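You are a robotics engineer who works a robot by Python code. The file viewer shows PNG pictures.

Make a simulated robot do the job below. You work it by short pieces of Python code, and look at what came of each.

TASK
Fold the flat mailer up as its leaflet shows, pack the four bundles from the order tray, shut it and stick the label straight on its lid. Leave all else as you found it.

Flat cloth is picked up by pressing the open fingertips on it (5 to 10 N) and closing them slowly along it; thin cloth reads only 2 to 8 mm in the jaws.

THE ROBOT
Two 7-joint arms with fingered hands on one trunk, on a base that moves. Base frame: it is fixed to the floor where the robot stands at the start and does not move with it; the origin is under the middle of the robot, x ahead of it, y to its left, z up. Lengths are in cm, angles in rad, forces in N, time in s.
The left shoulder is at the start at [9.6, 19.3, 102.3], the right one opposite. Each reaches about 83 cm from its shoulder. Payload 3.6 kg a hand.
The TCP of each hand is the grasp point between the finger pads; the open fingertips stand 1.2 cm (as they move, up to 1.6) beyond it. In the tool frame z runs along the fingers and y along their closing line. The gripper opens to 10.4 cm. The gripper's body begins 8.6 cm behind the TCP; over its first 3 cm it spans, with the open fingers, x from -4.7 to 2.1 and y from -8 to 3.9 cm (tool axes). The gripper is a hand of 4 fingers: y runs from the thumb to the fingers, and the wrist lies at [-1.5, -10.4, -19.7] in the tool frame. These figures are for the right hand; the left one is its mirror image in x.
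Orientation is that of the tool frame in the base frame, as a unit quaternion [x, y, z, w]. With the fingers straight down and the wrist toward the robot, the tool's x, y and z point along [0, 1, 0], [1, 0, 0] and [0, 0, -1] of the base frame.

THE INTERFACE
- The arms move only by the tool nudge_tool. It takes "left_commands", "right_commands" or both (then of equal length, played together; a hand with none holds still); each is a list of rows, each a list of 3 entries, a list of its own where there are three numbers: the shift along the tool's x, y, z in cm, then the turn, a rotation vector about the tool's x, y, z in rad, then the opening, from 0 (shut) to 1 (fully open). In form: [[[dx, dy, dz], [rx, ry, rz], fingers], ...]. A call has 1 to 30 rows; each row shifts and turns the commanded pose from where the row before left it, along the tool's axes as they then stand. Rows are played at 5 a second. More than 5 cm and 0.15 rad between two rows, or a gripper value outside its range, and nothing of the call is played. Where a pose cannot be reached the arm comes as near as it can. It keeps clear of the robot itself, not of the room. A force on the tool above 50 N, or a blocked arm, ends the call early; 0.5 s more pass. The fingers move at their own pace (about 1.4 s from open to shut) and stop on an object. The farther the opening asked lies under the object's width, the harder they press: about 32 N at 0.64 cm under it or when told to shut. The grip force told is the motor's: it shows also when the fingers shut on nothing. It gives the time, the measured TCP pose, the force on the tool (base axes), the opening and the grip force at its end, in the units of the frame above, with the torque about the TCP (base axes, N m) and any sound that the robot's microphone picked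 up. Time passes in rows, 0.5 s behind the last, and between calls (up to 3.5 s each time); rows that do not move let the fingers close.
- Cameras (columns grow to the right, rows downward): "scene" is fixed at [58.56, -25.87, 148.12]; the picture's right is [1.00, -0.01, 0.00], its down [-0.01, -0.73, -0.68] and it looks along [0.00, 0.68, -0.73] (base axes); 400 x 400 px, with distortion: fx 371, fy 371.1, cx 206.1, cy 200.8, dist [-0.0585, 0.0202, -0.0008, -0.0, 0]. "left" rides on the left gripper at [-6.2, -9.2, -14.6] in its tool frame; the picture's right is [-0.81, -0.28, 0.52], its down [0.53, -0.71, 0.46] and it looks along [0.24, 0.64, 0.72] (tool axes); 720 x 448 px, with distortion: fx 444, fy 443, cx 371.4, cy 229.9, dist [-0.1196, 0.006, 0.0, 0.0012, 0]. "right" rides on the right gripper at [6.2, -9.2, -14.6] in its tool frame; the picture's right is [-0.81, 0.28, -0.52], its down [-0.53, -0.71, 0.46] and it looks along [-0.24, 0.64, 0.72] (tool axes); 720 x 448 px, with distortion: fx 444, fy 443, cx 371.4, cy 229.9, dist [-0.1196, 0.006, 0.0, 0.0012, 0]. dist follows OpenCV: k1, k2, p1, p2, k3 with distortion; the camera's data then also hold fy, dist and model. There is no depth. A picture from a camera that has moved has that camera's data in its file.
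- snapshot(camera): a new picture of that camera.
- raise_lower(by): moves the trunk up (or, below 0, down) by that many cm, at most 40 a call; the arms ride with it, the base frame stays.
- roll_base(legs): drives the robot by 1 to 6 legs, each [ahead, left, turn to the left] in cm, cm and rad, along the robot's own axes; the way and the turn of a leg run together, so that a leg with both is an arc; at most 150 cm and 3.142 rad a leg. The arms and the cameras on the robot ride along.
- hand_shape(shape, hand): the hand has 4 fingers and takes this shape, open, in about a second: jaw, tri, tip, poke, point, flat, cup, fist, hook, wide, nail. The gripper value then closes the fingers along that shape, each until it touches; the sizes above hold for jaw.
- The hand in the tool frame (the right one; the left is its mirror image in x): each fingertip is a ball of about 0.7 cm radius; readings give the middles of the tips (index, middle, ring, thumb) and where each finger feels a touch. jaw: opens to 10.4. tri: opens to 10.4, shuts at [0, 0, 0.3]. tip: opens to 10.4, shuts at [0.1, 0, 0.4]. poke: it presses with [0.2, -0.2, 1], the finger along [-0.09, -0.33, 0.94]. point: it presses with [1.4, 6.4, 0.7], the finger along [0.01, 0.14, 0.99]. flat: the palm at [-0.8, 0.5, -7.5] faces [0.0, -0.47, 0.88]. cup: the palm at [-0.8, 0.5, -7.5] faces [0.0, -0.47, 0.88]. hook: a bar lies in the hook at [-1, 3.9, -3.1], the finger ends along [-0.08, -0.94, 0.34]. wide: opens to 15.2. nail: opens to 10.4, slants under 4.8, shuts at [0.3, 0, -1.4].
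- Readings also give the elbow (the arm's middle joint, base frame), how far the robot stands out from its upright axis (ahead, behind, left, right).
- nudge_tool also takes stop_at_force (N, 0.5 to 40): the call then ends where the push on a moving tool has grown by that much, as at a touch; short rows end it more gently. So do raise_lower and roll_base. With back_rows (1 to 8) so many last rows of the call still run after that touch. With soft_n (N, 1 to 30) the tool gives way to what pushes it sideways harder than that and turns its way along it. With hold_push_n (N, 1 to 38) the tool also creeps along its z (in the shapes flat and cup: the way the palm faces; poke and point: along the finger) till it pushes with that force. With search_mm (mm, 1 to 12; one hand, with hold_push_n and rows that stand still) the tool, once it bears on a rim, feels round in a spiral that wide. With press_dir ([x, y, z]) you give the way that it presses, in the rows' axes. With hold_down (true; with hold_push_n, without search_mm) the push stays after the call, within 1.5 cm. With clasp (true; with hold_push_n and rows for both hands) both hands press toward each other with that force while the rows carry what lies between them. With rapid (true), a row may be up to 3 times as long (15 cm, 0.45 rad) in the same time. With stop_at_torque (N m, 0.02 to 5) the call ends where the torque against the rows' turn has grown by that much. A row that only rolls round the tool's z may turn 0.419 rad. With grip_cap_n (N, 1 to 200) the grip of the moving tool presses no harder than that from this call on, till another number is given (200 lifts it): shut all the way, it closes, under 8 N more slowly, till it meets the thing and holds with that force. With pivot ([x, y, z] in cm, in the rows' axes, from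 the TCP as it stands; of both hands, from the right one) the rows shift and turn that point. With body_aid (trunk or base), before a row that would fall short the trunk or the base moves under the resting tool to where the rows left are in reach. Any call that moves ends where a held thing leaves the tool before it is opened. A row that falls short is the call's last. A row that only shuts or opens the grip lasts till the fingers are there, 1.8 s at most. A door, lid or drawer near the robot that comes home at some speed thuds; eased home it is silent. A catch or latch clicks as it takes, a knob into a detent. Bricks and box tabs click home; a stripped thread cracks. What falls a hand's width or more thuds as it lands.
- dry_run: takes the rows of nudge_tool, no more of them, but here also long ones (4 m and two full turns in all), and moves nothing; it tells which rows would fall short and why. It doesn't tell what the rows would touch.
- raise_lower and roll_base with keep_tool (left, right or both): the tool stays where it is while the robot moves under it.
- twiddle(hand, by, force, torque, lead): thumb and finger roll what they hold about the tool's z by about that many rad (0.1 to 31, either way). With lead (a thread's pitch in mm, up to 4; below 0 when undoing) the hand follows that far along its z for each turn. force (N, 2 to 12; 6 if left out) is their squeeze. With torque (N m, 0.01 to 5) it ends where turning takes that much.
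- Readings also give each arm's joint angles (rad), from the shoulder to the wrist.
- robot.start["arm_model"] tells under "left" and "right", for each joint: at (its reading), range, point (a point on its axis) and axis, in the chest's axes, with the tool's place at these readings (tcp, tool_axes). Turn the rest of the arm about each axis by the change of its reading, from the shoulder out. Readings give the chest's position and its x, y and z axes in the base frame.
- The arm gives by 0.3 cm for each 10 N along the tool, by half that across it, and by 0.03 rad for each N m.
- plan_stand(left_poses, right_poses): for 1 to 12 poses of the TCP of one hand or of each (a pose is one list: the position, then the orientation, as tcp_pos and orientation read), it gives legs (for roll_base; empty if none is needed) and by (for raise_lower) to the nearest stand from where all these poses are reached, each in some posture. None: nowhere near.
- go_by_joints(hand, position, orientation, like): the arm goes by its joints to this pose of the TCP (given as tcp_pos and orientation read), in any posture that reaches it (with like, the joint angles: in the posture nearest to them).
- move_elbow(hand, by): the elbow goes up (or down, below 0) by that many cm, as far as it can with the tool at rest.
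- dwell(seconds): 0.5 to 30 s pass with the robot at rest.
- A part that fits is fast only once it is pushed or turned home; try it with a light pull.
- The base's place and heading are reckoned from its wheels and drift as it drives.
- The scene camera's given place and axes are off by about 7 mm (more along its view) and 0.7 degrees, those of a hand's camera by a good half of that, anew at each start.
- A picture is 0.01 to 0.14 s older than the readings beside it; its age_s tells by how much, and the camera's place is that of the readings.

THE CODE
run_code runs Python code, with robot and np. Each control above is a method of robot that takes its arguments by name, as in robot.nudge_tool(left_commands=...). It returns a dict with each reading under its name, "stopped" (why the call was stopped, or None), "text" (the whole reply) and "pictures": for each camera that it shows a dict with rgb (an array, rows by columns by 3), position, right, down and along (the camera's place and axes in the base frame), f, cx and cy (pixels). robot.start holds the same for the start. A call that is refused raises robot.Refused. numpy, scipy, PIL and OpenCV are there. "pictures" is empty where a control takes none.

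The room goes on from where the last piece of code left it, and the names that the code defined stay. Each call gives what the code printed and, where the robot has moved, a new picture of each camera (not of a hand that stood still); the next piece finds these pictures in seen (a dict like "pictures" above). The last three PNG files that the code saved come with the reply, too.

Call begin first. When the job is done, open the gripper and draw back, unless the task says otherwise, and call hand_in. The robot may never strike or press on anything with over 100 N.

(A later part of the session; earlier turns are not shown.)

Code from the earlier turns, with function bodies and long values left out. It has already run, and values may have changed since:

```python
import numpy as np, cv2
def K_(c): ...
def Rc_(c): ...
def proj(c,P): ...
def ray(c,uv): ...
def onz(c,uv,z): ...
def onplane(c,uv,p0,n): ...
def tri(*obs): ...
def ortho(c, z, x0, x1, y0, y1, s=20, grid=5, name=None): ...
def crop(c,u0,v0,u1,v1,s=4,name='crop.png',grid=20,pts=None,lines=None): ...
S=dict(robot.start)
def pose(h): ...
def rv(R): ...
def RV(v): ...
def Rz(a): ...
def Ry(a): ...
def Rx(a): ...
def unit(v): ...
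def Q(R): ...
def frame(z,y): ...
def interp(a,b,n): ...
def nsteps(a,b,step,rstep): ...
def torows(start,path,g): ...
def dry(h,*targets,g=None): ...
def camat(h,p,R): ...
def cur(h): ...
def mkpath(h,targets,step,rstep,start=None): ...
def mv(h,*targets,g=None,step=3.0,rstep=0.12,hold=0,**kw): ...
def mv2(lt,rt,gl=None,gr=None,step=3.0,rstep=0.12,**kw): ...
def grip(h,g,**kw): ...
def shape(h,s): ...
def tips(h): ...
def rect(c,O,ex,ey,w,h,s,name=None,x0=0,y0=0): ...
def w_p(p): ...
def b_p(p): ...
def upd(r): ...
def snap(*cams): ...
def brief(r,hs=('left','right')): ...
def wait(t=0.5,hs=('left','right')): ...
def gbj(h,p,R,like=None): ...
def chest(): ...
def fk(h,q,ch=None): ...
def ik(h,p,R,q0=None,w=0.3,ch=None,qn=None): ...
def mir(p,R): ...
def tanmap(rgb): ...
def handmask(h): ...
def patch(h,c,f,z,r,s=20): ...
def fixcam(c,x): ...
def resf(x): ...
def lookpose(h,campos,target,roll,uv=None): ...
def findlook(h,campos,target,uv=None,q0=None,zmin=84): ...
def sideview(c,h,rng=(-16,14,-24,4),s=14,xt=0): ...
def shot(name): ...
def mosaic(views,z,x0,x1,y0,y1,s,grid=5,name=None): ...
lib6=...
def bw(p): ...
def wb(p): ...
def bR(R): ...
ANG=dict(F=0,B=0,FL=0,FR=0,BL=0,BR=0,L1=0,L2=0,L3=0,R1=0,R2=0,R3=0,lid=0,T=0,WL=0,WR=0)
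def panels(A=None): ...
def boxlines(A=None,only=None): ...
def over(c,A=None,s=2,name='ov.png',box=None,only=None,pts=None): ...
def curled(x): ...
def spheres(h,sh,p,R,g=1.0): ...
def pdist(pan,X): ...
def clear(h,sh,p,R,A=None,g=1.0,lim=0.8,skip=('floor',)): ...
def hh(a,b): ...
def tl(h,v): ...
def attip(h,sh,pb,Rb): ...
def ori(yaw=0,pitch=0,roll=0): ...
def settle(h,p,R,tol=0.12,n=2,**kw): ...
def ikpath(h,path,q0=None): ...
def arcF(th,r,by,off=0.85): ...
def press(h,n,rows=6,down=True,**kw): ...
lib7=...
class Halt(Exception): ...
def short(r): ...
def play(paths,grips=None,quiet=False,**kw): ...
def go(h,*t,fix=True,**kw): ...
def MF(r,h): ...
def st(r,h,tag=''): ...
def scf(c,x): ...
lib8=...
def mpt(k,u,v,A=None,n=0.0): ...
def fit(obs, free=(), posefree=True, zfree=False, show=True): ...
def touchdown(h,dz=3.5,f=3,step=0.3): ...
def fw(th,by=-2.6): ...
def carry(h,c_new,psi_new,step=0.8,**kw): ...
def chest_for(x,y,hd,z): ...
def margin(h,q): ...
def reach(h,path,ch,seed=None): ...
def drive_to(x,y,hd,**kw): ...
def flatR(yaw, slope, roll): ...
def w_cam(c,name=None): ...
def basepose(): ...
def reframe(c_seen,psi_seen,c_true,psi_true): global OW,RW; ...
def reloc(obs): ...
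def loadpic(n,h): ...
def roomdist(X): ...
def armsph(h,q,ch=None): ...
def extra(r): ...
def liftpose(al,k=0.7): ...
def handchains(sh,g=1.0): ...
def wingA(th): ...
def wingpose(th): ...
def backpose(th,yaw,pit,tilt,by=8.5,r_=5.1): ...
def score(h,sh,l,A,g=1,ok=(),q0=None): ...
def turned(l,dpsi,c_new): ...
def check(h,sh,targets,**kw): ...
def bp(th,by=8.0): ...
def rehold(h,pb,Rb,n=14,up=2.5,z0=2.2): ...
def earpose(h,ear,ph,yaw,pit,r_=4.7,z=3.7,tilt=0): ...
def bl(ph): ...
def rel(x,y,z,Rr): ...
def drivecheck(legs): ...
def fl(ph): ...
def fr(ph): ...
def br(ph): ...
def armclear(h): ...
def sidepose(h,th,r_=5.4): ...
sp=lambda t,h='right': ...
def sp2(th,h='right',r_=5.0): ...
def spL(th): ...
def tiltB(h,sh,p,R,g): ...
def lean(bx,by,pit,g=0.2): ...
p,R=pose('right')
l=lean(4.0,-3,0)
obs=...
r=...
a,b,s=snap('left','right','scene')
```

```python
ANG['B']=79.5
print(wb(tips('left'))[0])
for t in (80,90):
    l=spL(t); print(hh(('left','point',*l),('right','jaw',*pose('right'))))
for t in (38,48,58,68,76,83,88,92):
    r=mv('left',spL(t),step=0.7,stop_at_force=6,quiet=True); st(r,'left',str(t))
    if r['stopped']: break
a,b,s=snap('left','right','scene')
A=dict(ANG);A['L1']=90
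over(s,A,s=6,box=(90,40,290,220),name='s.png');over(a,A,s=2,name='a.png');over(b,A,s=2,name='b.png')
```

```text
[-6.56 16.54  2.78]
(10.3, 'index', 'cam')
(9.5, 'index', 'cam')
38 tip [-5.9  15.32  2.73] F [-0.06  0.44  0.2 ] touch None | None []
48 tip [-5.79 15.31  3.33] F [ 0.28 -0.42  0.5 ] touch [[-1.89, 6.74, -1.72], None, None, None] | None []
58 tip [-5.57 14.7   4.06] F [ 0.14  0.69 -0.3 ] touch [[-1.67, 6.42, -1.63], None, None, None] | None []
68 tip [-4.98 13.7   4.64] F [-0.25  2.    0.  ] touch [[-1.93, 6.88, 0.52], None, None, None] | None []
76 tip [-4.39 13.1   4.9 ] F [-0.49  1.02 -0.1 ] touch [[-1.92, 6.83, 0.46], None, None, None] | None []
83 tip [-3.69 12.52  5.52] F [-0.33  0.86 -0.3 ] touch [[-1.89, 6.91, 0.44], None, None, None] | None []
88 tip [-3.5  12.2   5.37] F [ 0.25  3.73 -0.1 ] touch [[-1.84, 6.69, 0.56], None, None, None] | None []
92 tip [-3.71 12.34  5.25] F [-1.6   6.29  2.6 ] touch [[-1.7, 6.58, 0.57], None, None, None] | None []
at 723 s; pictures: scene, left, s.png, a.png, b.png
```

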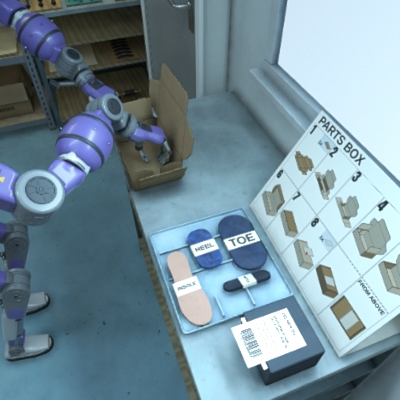

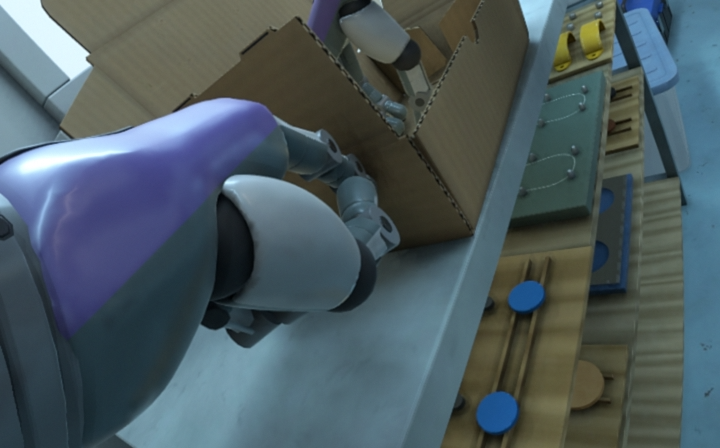

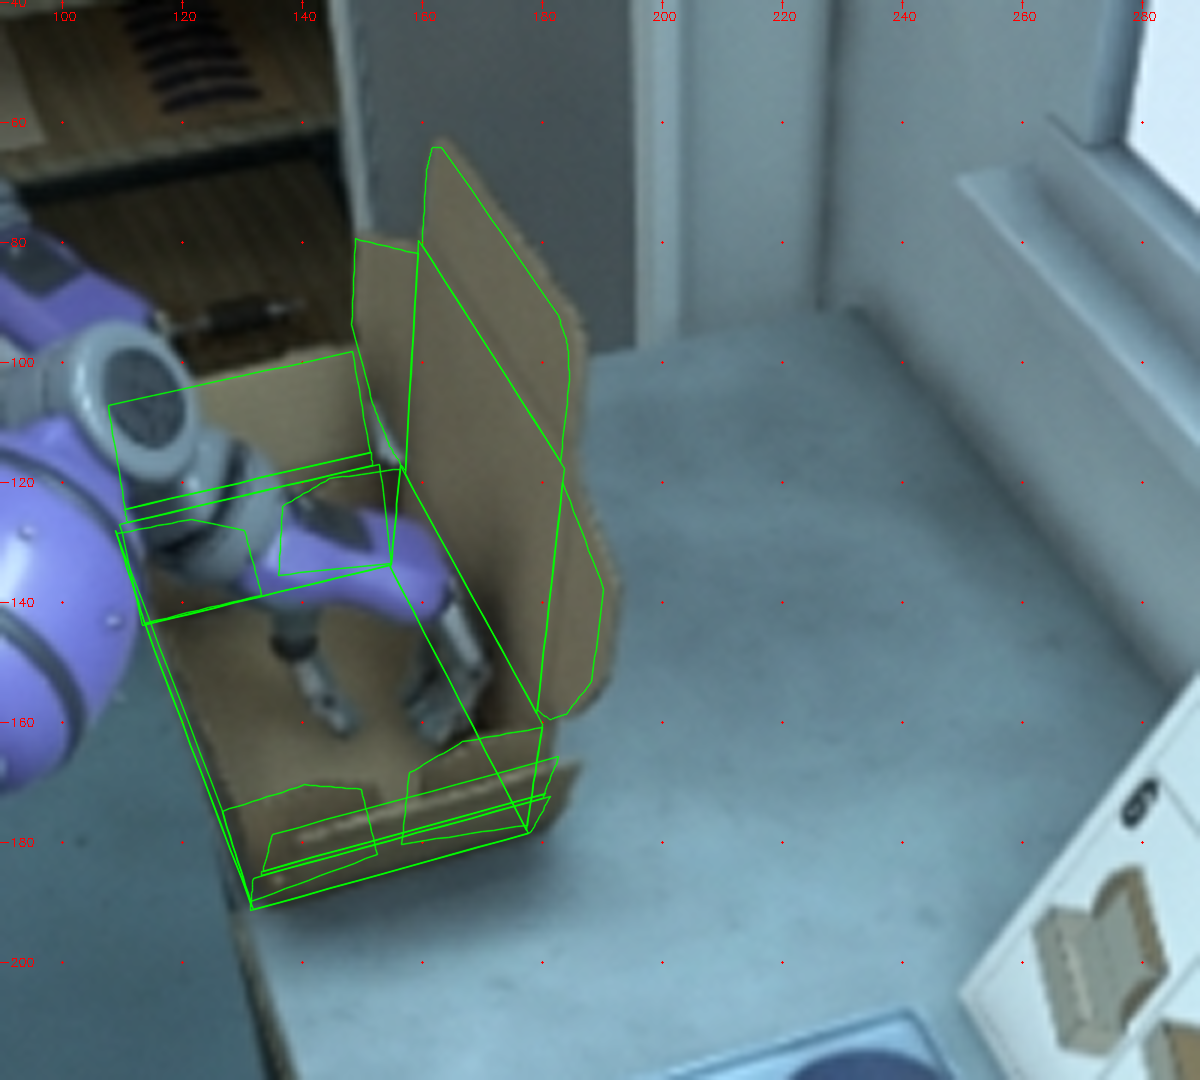

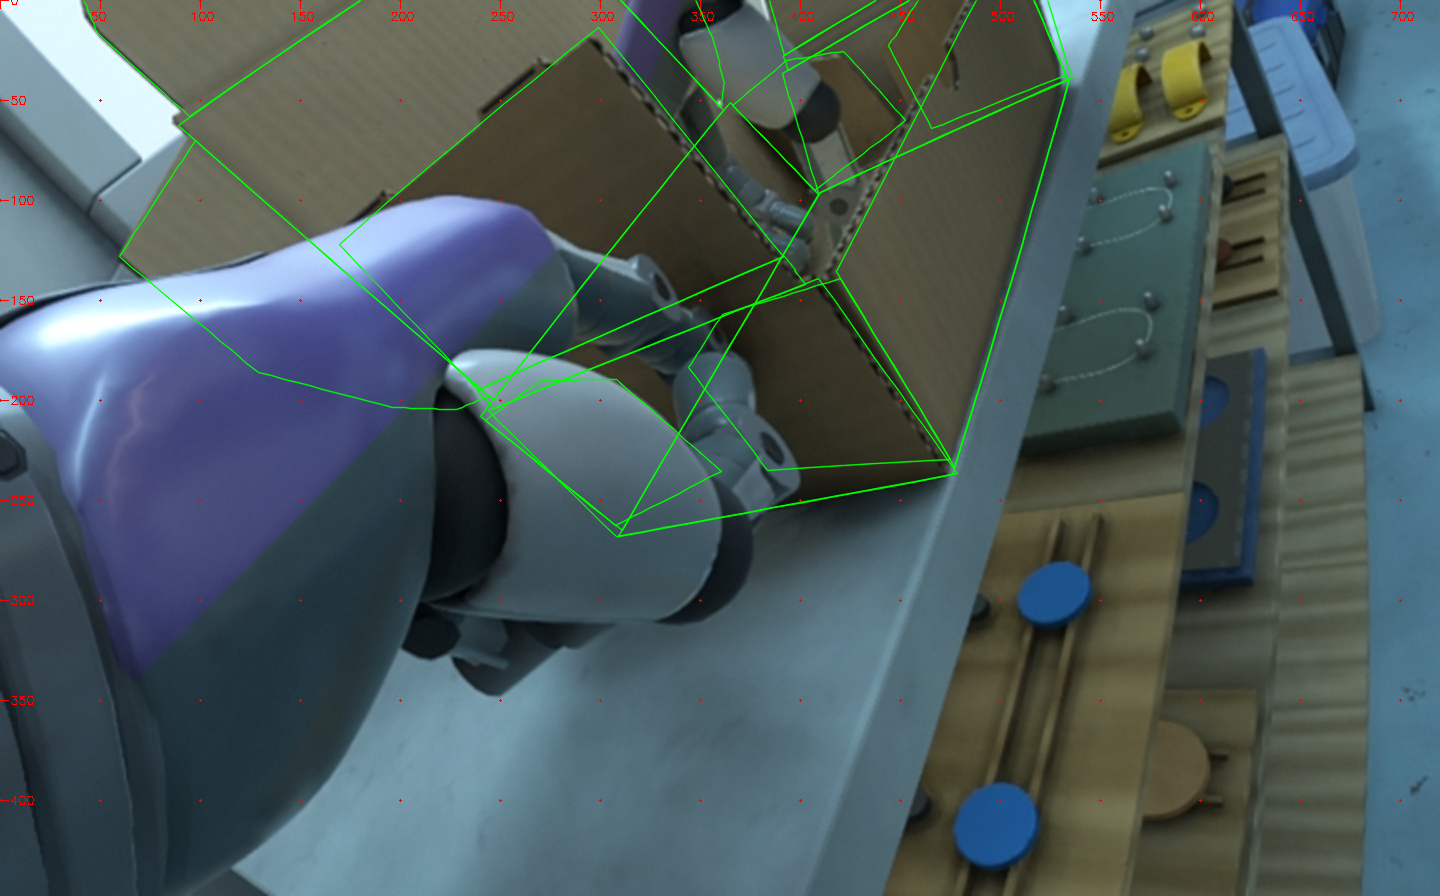

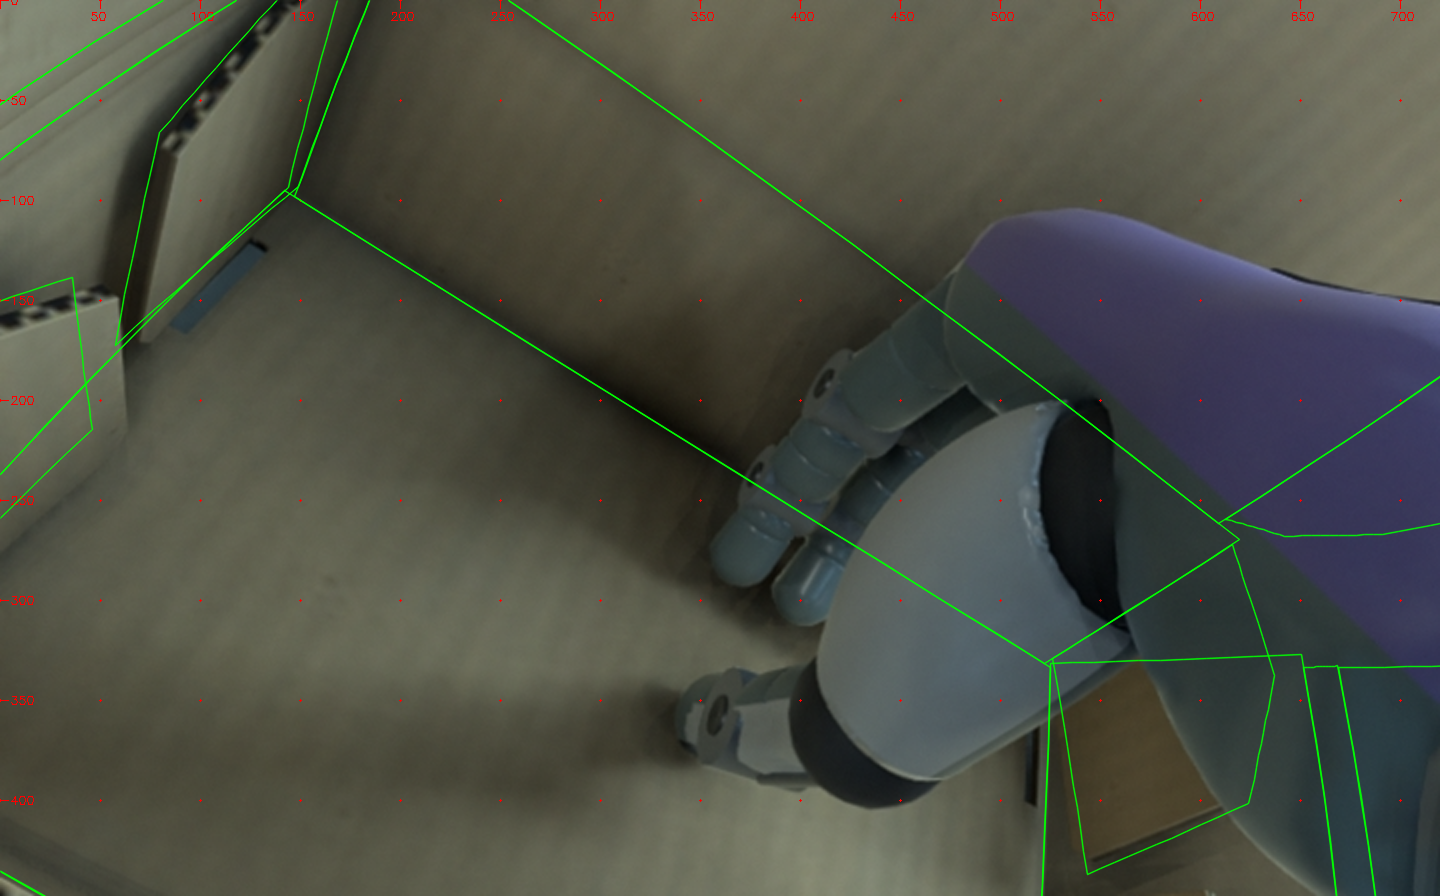

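```python
go('left',*[spL(t) for t in (85,75,65,55,47)],step=1.0,stop_at_force=6)
p,R=pose('left'); go('left',(p+[-3,4,1.5],R),step=1.5,stop_at_force=6)
ANG['L1']=57
def rollp(h,th,phi,bx=-1.0,d=4.3,ds=0.0):
    sg=1 if h=='left' else -1
    u=lambda a:np.array([np.sin(np.radians(a)),np.cos(np.radians(a))])
    a0=th-90; f=6.4*u(a0)+0.8*u(a0+phi/2)+d*u(a0+phi)+0.85*u(a0+phi-90)
    pit=np.interp(a0+phi,[-40,0,90,135,180],[45,35,26,4,0])
    D=6.4 if phi<=90 else (f[0]+0.85+ds)/np.cos(np.radians(pit))
    g=(D-1.5)/10.4
    Rw=bR(ori(-sg*90,pit))
    tip=np.array([0,0.7+5.2*g,0.38])
    return (bw([bx,sg*(11.25-f[0]),f[1]])-Rw@tip,Rw),g
def rollA(h,th,phi):
    k='L' if h=='left' else 'R'; A=dict(ANG); A[k+'1']=th; A[k+'2']=A[k+'3']=phi/2; return A
q=np.array([1.5,1.1,-0.7,1.4,2.2,-1.6,-1.3])*0+np.array(S['left_joint angles'])
print(q)
RS=[(48,0),(57,0),(75,0),(90,0),(90,30),(90,60),(90,90),(90,115),(90,135),(90,160),(90,180)]
for q0 in (q,np.array([1.5,1.1,-0.7,1.4,2.2,-1.6,-1.3])):
    qq=q0
    for th,phi in RS:
        l,g=rollp('left',th,phi); qq,ep,er=ik('left',*l,qq)
        print(th,phi,wb(l[0]).round(1),round(g,2),qq.round(2),round(ep,2),clear('left','jaw',*l,rollA('left',th,phi),g,0.7),hh(('left','jaw',*l),('right','jaw',*pose('right'))))
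```

```text
left at [48.06 19.51 76.48] err [-0.04 -0.12  0.16] F=[-0.13 -0.06  0.4 ] q=[ 0.91  1.19 -0.98  1.94  0.24 -0.03  0.76]
  left at [45.05 23.44 78.03] err [-0.   -0.07  0.05] F=[ 0.25 -0.19 -1.1 ] q=[ 0.63  1.33 -0.73  2.    0.27  0.07  0.74]
[ 0.63  1.33 -0.73  2.    0.27  0.07  0.74]
48 0 [-1.  22.1  6. ] 0.47 [ 1.58  0.65 -1.26  0.55 -0.35  1.59  1.19] 0.04 {'L3:index': -0.1, 'L3:middle': -0.3, 'L3:ring': -0.3} (13.1, 'index', 'cam')
57 0 [-1.  20.8  7.3] 0.47 [ 1.59  0.72 -1.27  0.73 -0.37  1.48  1.25] 0.0 {'L3:index': 0.1, 'L3:middle': -0.1, 'L3:ring': -0.1} (11.5, 'index', 'cam')
75 0 [-1.  17.7  9.2] 0.47 [ 1.63  0.78 -1.3   0.97 -0.43  1.29  1.37] 0.0 {'L3:index': 0.1, 'L3:middle': 0.1, 'L3:ring': 0.1} (8.2, 'index', 'cam')
90 0 [-1.  14.9 10. ] 0.47 [ 1.68  0.79 -1.34  1.1  -0.49  1.17  1.47] 0.0 {'L3:index': 0.1, 'L3:middle': 0.1, 'L3:ring': 0.1} (5.9, 'index', 'cam')
90 30 [-1.  12.5 10. ] 0.47 [ 1.71  0.77 -1.38  1.16 -0.54  1.09  1.54] 0.0 {'L3:index': 0.1, 'L3:middle': 0.1, 'L3:ring': 0.1} (4.7, 'index', 'cam')
90 60 [-1.  10.5  8.8] 0.47 [ 1.73  0.73 -1.42  1.18 -0.59  1.03  1.58] 0.0 {'L3:index': 0.1, 'L3:middle': 0.1, 'L3:ring': 0.1} (3.8, 'middle', 'palm')
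90 90 [-1.   9.4  6.8] 0.47 [ 1.73  0.69 -1.45  1.17 -0.64  0.99  1.6 ] 0.0 {'L1:thumb': -0.0, 'L2:thumb': 0.5, 'L3:index': 0.1, 'L3:middle': 0.1, 'L3:ring': 0.1} (3.1, 'ring', 'palm')
90 115 [-1.   9.3  5.5] 0.43 [ 1.85  0.66 -1.6   1.23 -0.81  0.92  1.8 ] 0.0 {'L1:thumb': -0.1, 'L2:thumb': 0.5, 'L3:index': 0.1, 'L3:middle': 0.1, 'L3:ring': 0.1} (3.0, 'index', 'thumb')
90 135 [-1.   9.5  4.5] 0.36 [ 1.94  0.61 -1.72  1.25 -0.95  0.91  1.96] 0.0 {'L1:thumb': -0.1, 'L2:thumb': 0.3, 'L3:index': 0.0, 'L3:middle': 0.0, 'L3:ring': 0.0} (3.3, 'index', 'thumb')
90 160 [-1.  10.1  3.1] 0.23 [ 1.94  0.6  -1.74  1.24 -0.97  0.9   1.96] 0.0 {'FL:thumb': 0.7, 'L1:thumb': -0.1, 'L2:thumb': 0.5, 'L3:index': -0.0, 'L3:middle': -0.0, 'L3:ring': -0.0} (4.2, 'index', 'thumb')
90 180 [-1.  10.8  2.5] 0.1 [ 1.94  0.6  -1.76  1.23 -0.99  0.91  1.97] 0.0 {'FL:index': -0.0, 'FL:middle': 0.2, 'FL:thumb': 0.7, 'BL:middle': 0.4, 'BL:ring': 0.3, 'L1:thumb': -0.2, 'L3:index': -0.1, 'L3:middle': -0.1, 'L3:ring': -0.1, 'L3:thumb': 0.6} (4.9, 'middle', 'thumb')
48 0 [-1.  22.1  6. ] 0.47 [ 1.44  0.57 -0.67  0.54  2.28 -1.68 -1.83] 0.02 {'L3:index': -0.1, 'L3:middle': -0.3, 'L3:ring': -0.3} (13.1, 'index', 'cam')
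57 0 [-1.  20.8  7.3] 0.47 [ 1.4   0.62 -0.66  0.73  2.28 -1.59 -1.73] 0.0 {'L3:index': 0.1, 'L3:middle': -0.1, 'L3:ring': -0.1} (11.5, 'index', 'cam')
75 0 [-1.  17.7  9.2] 0.47 [ 1.38  0.66 -0.69  0.97  2.23 -1.44 -1.57] 0.0 {'L3:index': 0.1, 'L3:middle': 0.1, 'L3:ring': 0.1} (8.2, 'index', 'cam')
90 0 [-1.  14.9 10. ] 0.47 [ 1.4   0.66 -0.72  1.1   2.17 -1.35 -1.47] 0.0 {'L3:index': 0.1, 'L3:middle': 0.1, 'L3:ring': 0.1} (5.9, 'index', 'cam')
90 30 [-1.  12.5 10. ] 0.47 [ 1.42  0.64 -0.76  1.16  2.11 -1.29 -1.39] 0.0 {'L3:index': 0.1, 'L3:middle': 0.1, 'L3:ring': 0.1} (4.7, 'index', 'cam')
90 60 [-1.  10.5  8.8] 0.47 [ 1.43  0.61 -0.81  1.18  2.05 -1.24 -1.35] 0.0 {'L3:index': 0.1, 'L3:middle': 0.1, 'L3:ring': 0.1} (3.8, 'middle', 'palm')
90 90 [-1.   9.4  6.8] 0.47 [ 1.43  0.58 -0.85  1.17  2.   -1.21 -1.34] 0.0 {'L1:thumb': -0.0, 'L2:thumb': 0.5, 'L3:index': 0.1, 'L3:middle': 0.1, 'L3:ring': 0.1} (3.1, 'ring', 'palm')
90 115 [-1.   9.3  5.5] 0.43 [ 1.51  0.58 -0.96  1.23  1.82 -1.2  -1.17] 0.0 {'L1:thumb': -0.1, 'L2:thumb': 0.5, 'L3:index': 0.1, 'L3:middle': 0.1, 'L3:ring': 0.1} (3.0, 'index', 'thumb')
90 135 [-1.   9.5  4.5] 0.36 [ 1.58  0.55 -1.05  1.25  1.68 -1.22 -1.05] 0.0 {'L1:thumb': -0.1, 'L2:thumb': 0.3, 'L3:index': 0.0, 'L3:middle': 0.0, 'L3:ring': 0.0} (3.3, 'index', 'thumb')
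90 160 [-1.  10.1  3.1] 0.23 [ 1.58  0.55 -1.07  1.24  1.66 -1.22 -1.05] 0.0 {'FL:thumb': 0.7, 'L1:thumb': -0.1, 'L2:thumb': 0.5, 'L3:index': -0.0, 'L3:middle': -0.0, 'L3:ring': -0.0} (4.2, 'index', 'thumb')
90 180 [-1.  10.8  2.5] 0.1 [ 1.58  0.55 -1.09  1.23  1.64 -1.22 -1.05] 0.0 {'FL:index': -0.0, 'FL:middle': 0.2, 'FL:thumb': 0.7, 'BL:middle': 0.4, 'BL:ring': 0.3, 'L1:thumb': -0.2, 'L3:index': -0.1, 'L3:middle': -0.1, 'L3:ring': -0.1, 'L3:thumb': 0.6} (4.9, 'middle', 'thumb')
at 730 s; pictures: scene, left
```

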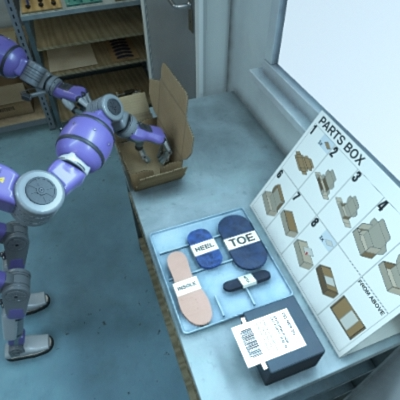

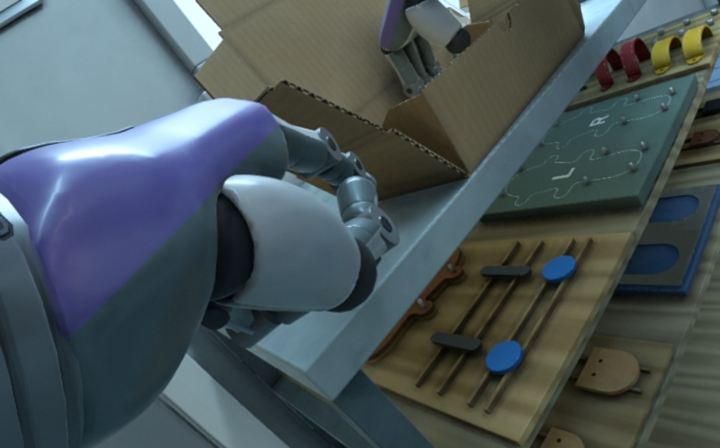

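```python
def rollp(h,th,phi,bx=-1.0,d=4.3,ds=0.0):
    sg=1 if h=='left' else -1
    u=lambda a:np.array([np.sin(np.radians(a)),np.cos(np.radians(a))])
    a0=th-90; f=6.4*u(a0)+0.8*u(a0+phi/2)+d*u(a0+phi)+0.85*u(a0+phi-90)
    pit=np.interp(a0+phi,[-40,0,90,135,180],[38,35,26,4,0])
    D=6.4 if phi<=90 else (f[0]+0.85+ds)/np.cos(np.radians(pit))
    g=(D-1.5)/10.4
    Rw=bR(ori(-sg*90,pit))
    tip=np.array([0,0.7+5.2*g,0.38])
    return (bw([bx,sg*(11.25-f[0]),f[1]])-Rw@tip,Rw),g
l,g0=rollp('left',45,0)
T=[(np.array([42,27,82.]),ori(-55,32)),(np.array([45,27,83.]),bR(ori(-90,36))),(l[0]+[0,1.5,0.5],l[1])]
check('left','point',T[:1],A=dict(ANG),lim=1.5)
check('left','jaw',T,A=dict(ANG),g=g0,lim=1.5,start=T[0])
dry('left',*T,*[rollp('left',th,ph)[0] for th,ph in RS])
```

```text
check left n=3 reach err 0.00 margin 0.53 qend [ 0.78  1.53 -0.87  1.91  0.01  0.5   1.04] {}
check left n=10 reach err 0.00 margin 0.42 qend [ 1.52  0.69 -0.96  0.64 -0.7   1.58  1.32] {}
at 730 s; pictures: scene
```

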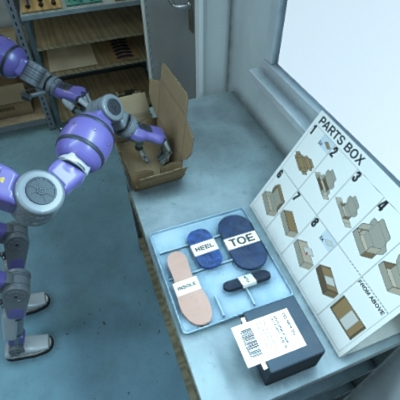

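```python
go('left',T[0],stop_at_force=6)
shape('left','jaw'); wait(1.5); grip('left',g0,grip_cap_n=10)
go('left',*T[1:],step=2,stop_at_force=5)
p,R=pose('left'); print((tips('left')-p)@R, wb(tips('left')))
a,b,s=snap('left','right','scene')
over(s,dict(ANG),s=6,box=(90,40,290,220),name='s.png');over(a,dict(ANG),s=2,name='a.png')
```

```text
left at [42.05 26.99 82.01] err [ 0.05 -0.01  0.01] F=[ 0.57 -0.2  -0.6 ] q=[ 0.83  1.53 -0.92  1.91  0.02  0.5   1.03]
left jaw None [[-0.62, 5.88, 0.4], [1.0, 5.48, 0.39], [2.64, 5.26, 0.23], [-0.04, -5.7, 0.22]]
t=736.0 stop=None
  left p=[42.04 26.99 82.  ] F=[ 0.43  0.91 -0.5 ] T=[ 0.02 -0.02  0.02] w=10.19 gf=0.1
  right p=[60.28 -1.28 77.46] F=[-0.23 -2.46 14.8 ] T=[0.03 0.31 0.07] w=2.14 gf=0.1
  ! left_mean force: [0.0, -0.06, -0.07]
  ! right_mean force: [0.83, -2.49, 14.81]
  ! right_touch: [-, -, -, [0.37, -2.06, 1.18]]
  ! stops so far: 1
t=737.5 stop=None
  left p=[42.04 26.98 82.  ] F=[-0.13 -0.38 -0.3 ] T=[ 0.   -0.02  0.  ] w=4.98 gf=0.0
  ! left_mean force: [-0.11, 0.11, 0.02]
  ! right_mean force: [0.49, -2.53, 14.76]
  ! right_touch: [-, -, -, [0.37, -2.12, 1.22]]
  ! stops so far: 1
  left at [55.68 24.3  82.4 ] err [-0.05 -0.05 -0.04] F=[ 0.12 -0.57 -0.3 ] q=[ 1.54  0.7  -1.04  0.65 -0.63  1.56  1.31]
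[[-0.58  3.16  0.38]
 [ 1.03  3.2   0.51]
 [ 2.63  3.25  0.11]
 [ 0.04 -3.28  0.3 ]] [[-1.54 21.42  8.  ]
 [ 0.07 21.32  7.92]
 [ 1.67 21.53  8.26]
 [-0.95 26.55  4.09]]
at 744 s; pictures: scene, left, s.png, a.png
```

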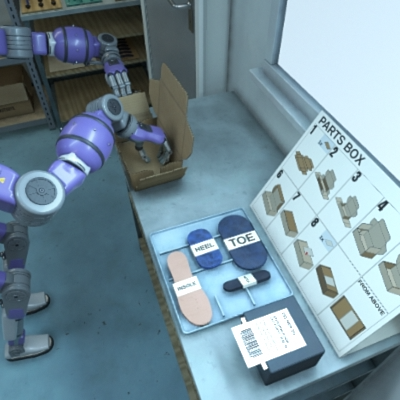

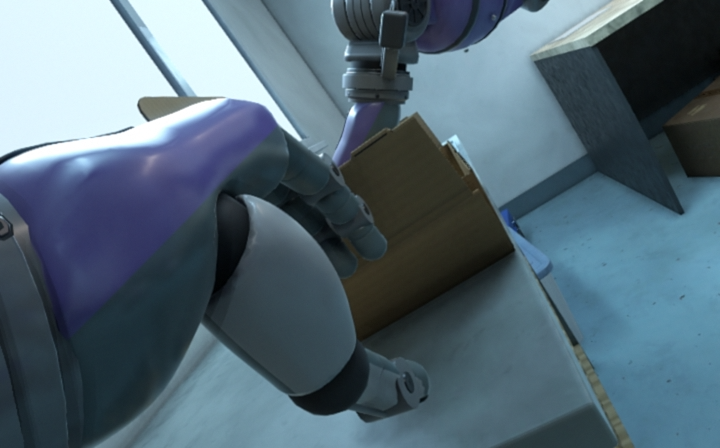

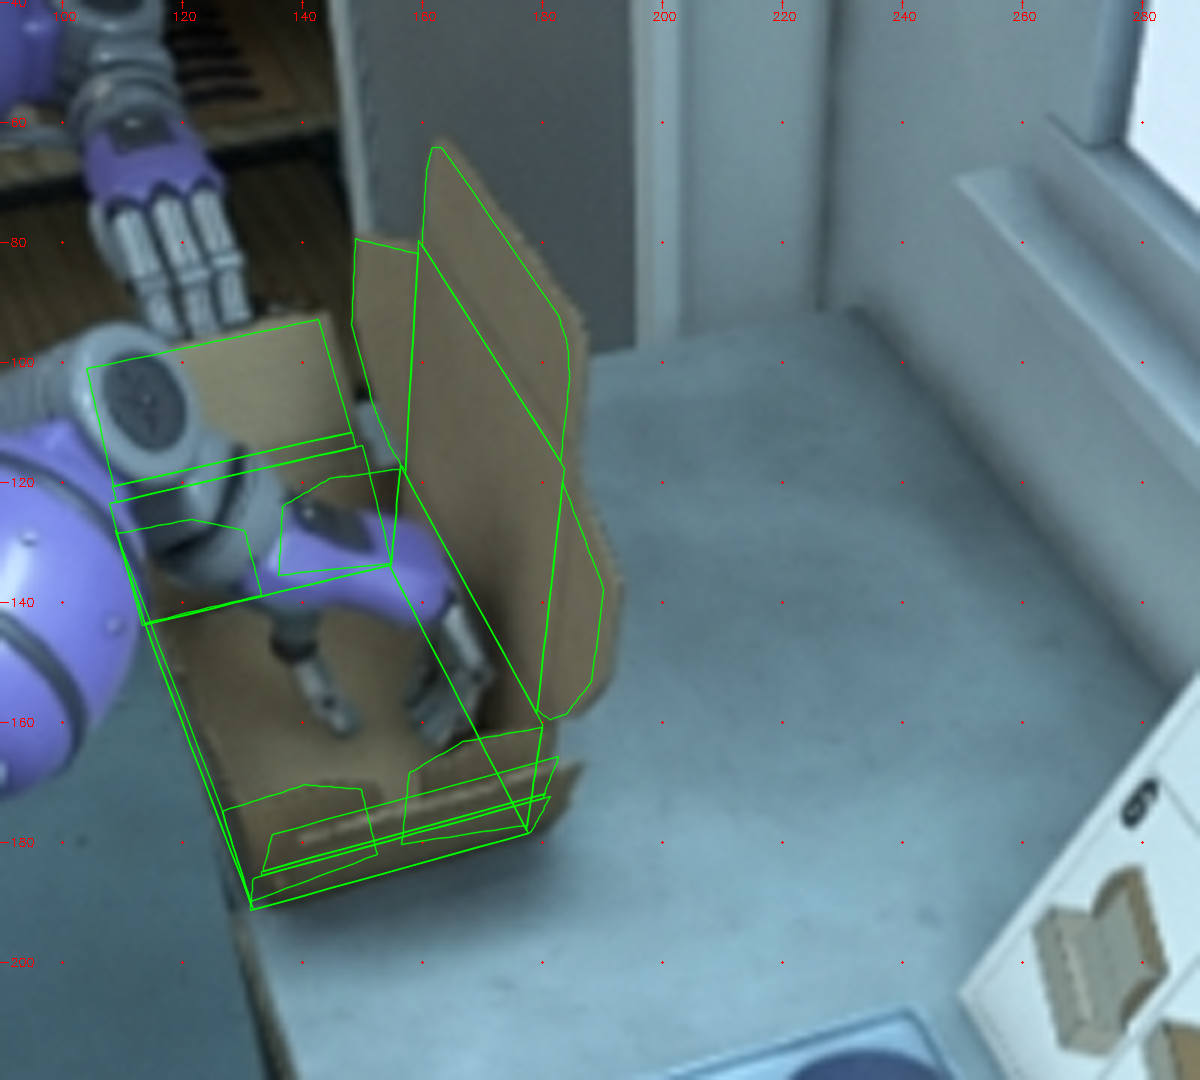

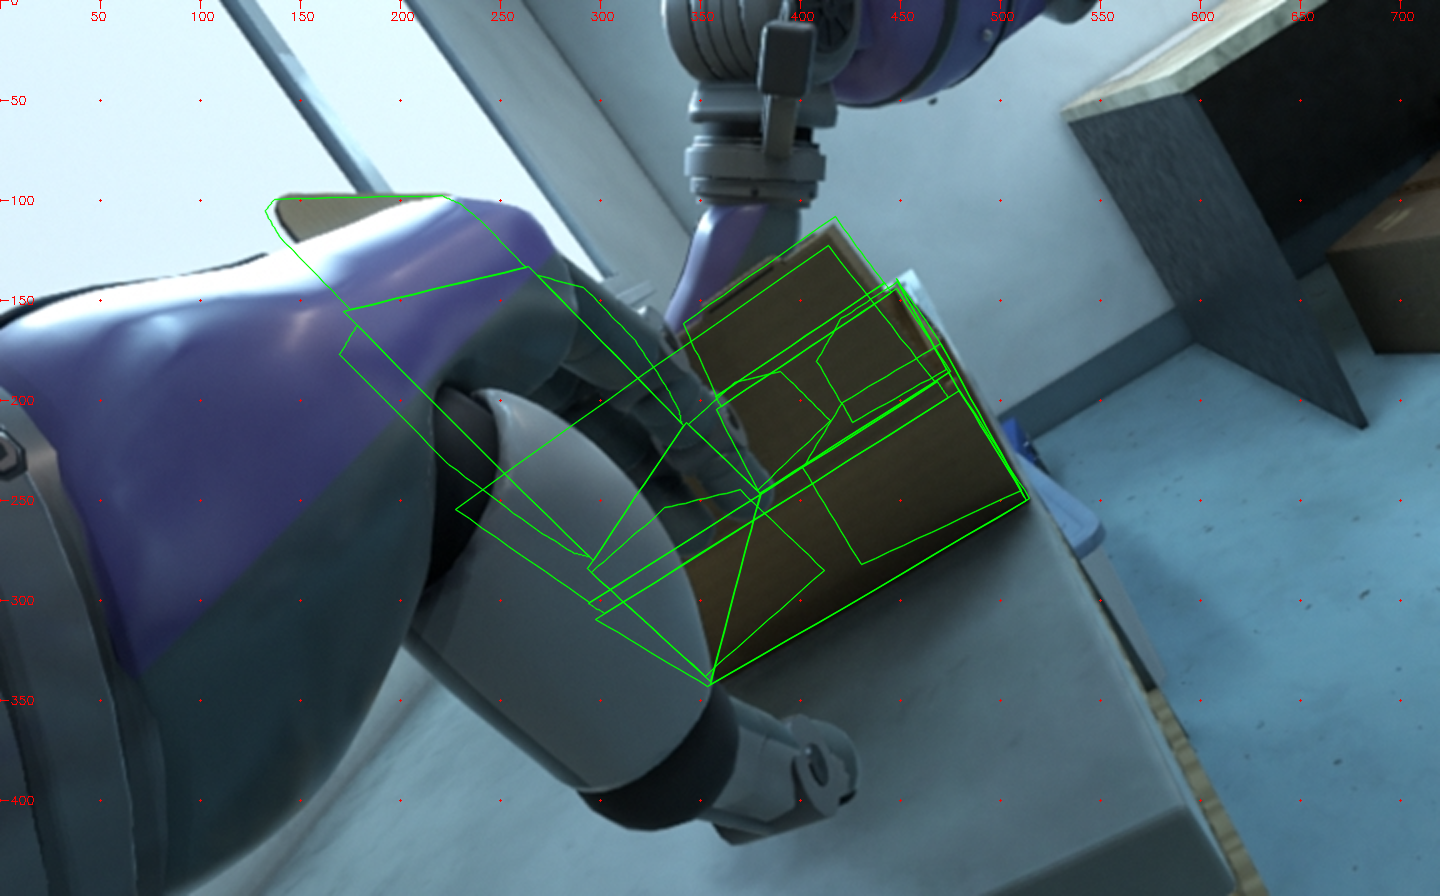

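```python
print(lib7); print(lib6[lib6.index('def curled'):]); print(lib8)
def roll(h,seq,f=8,**kw):
    L=[rollp(h,*s_,**kw) for s_ in seq]
    r=play({h:[l for l,g in L]},{h:[g for l,g in L]},quiet=True,stop_at_force=f); st(r,h,str(seq[-1]))
    print('    tips',wb(tips(h))[[1,3]].round(2).tolist(),'w',r[h+'_gripper_width'],'gf',r[h+'_grasp_force'],'other F',np.round(r[('right' if h=='left' else 'left')+'_contact_force'],1)); return r
r=roll('left',[(t,0) for t in range(45,91,5)])
if not r['stopped']: r=roll('left',[(90,p_) for p_ in range(10,41,10)])
if not r['stopped']: r=roll('left',[(90,p_) for p_ in range(50,71,10)])
a,b,s=snap('left','right','scene')
A=rollA('left',90,70)
over(s,A,s=6,box=(90,40,290,220),name='s.png');over(a,A,s=2,name='a.png');over(b,A,s=2,name='b.png')
```

```text
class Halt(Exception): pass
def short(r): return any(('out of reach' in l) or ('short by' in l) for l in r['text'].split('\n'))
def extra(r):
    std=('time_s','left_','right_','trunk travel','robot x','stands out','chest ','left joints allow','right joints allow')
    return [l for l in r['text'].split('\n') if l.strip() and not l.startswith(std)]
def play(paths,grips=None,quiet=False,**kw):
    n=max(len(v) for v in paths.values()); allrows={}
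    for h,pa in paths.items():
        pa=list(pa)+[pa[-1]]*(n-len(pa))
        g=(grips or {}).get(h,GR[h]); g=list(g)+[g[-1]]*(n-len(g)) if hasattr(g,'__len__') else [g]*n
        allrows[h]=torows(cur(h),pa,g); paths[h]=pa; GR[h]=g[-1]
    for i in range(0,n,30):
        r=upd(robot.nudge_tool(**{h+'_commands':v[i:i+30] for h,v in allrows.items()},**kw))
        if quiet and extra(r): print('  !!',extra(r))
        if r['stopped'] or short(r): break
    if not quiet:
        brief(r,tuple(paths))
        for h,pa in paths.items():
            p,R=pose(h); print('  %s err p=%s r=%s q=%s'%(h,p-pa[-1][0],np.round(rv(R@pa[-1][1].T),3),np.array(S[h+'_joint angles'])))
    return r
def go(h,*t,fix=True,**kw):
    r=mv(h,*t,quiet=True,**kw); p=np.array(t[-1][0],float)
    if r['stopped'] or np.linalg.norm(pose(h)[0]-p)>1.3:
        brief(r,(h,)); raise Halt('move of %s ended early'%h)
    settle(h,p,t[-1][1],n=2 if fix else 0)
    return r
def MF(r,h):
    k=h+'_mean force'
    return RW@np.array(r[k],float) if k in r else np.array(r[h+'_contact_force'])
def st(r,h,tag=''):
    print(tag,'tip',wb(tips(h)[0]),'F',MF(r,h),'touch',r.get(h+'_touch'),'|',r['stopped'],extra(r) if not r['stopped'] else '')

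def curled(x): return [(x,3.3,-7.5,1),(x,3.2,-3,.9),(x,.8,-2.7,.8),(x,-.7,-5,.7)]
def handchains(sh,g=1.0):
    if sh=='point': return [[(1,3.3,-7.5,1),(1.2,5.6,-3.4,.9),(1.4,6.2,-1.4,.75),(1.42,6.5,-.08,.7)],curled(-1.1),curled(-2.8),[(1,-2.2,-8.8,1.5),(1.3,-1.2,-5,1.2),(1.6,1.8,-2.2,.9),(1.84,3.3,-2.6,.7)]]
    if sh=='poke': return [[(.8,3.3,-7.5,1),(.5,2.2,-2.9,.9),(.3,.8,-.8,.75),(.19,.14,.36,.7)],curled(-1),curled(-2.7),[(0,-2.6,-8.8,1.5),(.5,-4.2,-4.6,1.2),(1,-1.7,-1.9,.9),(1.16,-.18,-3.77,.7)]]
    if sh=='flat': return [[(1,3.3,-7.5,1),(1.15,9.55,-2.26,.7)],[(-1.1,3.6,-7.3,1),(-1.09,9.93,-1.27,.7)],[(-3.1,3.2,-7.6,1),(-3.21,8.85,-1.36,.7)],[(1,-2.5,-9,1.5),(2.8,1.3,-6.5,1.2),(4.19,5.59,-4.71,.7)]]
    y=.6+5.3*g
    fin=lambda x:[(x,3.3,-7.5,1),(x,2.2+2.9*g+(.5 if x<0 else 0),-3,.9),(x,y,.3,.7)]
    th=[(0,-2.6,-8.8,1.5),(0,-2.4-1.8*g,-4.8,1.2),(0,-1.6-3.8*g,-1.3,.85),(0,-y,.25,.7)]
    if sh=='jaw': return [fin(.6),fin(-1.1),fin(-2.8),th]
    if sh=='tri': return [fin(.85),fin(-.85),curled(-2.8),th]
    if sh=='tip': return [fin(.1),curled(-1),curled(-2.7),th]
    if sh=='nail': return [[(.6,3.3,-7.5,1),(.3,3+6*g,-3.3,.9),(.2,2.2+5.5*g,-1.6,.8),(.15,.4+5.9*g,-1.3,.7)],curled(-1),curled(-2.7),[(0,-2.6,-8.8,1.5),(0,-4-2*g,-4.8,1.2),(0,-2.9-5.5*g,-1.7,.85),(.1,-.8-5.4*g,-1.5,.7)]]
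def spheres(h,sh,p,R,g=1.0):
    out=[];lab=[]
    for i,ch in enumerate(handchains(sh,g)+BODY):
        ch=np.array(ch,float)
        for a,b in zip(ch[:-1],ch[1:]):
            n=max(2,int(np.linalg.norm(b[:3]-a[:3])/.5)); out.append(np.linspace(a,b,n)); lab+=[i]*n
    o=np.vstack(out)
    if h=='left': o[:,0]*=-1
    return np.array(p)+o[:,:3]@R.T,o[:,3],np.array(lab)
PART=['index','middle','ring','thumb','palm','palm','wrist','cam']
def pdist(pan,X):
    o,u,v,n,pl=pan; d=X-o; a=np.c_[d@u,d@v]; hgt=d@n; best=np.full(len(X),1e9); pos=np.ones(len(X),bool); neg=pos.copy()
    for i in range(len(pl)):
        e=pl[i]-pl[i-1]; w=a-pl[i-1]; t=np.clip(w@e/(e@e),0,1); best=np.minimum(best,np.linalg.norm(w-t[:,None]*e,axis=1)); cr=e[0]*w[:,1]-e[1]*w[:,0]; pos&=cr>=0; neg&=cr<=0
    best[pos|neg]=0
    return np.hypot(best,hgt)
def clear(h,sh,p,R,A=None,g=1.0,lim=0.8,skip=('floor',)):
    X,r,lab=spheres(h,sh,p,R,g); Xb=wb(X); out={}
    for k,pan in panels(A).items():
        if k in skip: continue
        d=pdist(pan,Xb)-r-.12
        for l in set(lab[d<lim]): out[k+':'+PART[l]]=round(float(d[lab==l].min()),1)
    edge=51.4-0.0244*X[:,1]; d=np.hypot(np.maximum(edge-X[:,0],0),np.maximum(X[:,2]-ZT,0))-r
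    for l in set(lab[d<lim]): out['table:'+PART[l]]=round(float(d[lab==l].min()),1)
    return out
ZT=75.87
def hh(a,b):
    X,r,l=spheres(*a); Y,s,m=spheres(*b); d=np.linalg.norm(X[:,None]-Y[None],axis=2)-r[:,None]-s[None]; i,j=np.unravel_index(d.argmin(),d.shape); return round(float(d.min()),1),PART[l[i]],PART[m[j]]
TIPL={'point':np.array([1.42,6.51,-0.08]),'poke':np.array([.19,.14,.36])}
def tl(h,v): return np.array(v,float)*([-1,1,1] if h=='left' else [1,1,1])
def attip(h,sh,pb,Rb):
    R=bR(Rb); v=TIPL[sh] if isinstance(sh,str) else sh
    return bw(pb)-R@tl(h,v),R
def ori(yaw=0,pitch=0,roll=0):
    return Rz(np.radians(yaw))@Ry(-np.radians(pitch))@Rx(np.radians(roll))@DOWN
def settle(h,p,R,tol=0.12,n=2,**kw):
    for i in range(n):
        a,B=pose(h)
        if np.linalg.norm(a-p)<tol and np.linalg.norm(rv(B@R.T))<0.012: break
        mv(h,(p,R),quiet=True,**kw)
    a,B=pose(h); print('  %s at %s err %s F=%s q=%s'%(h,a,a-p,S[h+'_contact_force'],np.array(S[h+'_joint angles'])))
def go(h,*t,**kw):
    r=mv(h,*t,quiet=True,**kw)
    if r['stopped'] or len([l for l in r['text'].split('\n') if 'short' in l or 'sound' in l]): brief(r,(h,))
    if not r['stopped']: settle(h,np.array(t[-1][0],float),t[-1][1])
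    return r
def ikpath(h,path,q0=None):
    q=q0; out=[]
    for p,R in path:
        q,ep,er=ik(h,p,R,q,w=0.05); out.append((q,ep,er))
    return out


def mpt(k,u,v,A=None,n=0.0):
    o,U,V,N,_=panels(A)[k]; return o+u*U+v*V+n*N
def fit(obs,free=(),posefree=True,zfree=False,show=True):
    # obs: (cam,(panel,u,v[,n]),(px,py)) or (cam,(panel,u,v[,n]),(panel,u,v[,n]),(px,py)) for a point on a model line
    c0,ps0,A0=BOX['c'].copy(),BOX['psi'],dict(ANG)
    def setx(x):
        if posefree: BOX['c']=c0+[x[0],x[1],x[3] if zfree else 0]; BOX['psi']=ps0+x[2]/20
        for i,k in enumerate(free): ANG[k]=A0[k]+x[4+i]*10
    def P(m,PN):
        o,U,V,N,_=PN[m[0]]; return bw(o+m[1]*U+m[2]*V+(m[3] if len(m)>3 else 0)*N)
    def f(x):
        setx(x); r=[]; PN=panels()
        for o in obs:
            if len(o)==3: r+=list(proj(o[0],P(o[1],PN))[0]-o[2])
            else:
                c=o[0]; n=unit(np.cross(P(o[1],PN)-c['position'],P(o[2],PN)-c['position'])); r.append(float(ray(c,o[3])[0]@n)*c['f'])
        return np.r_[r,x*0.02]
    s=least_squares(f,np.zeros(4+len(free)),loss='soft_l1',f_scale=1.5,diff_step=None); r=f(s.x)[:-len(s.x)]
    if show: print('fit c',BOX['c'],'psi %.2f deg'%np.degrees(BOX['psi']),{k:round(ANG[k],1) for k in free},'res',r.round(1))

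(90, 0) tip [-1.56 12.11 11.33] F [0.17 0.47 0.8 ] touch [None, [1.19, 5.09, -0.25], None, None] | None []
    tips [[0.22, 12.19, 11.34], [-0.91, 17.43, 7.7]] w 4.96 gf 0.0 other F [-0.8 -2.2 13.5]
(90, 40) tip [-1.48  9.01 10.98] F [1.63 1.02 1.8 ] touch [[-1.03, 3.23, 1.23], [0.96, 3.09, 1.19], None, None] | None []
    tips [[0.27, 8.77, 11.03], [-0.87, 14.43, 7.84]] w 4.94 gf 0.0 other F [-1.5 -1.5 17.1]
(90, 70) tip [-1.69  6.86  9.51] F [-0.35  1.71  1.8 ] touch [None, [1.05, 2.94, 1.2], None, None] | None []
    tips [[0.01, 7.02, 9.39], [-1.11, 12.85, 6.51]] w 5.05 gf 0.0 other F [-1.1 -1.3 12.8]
at 752 s; pictures: scene, left, s.png, a.png, b.png
```

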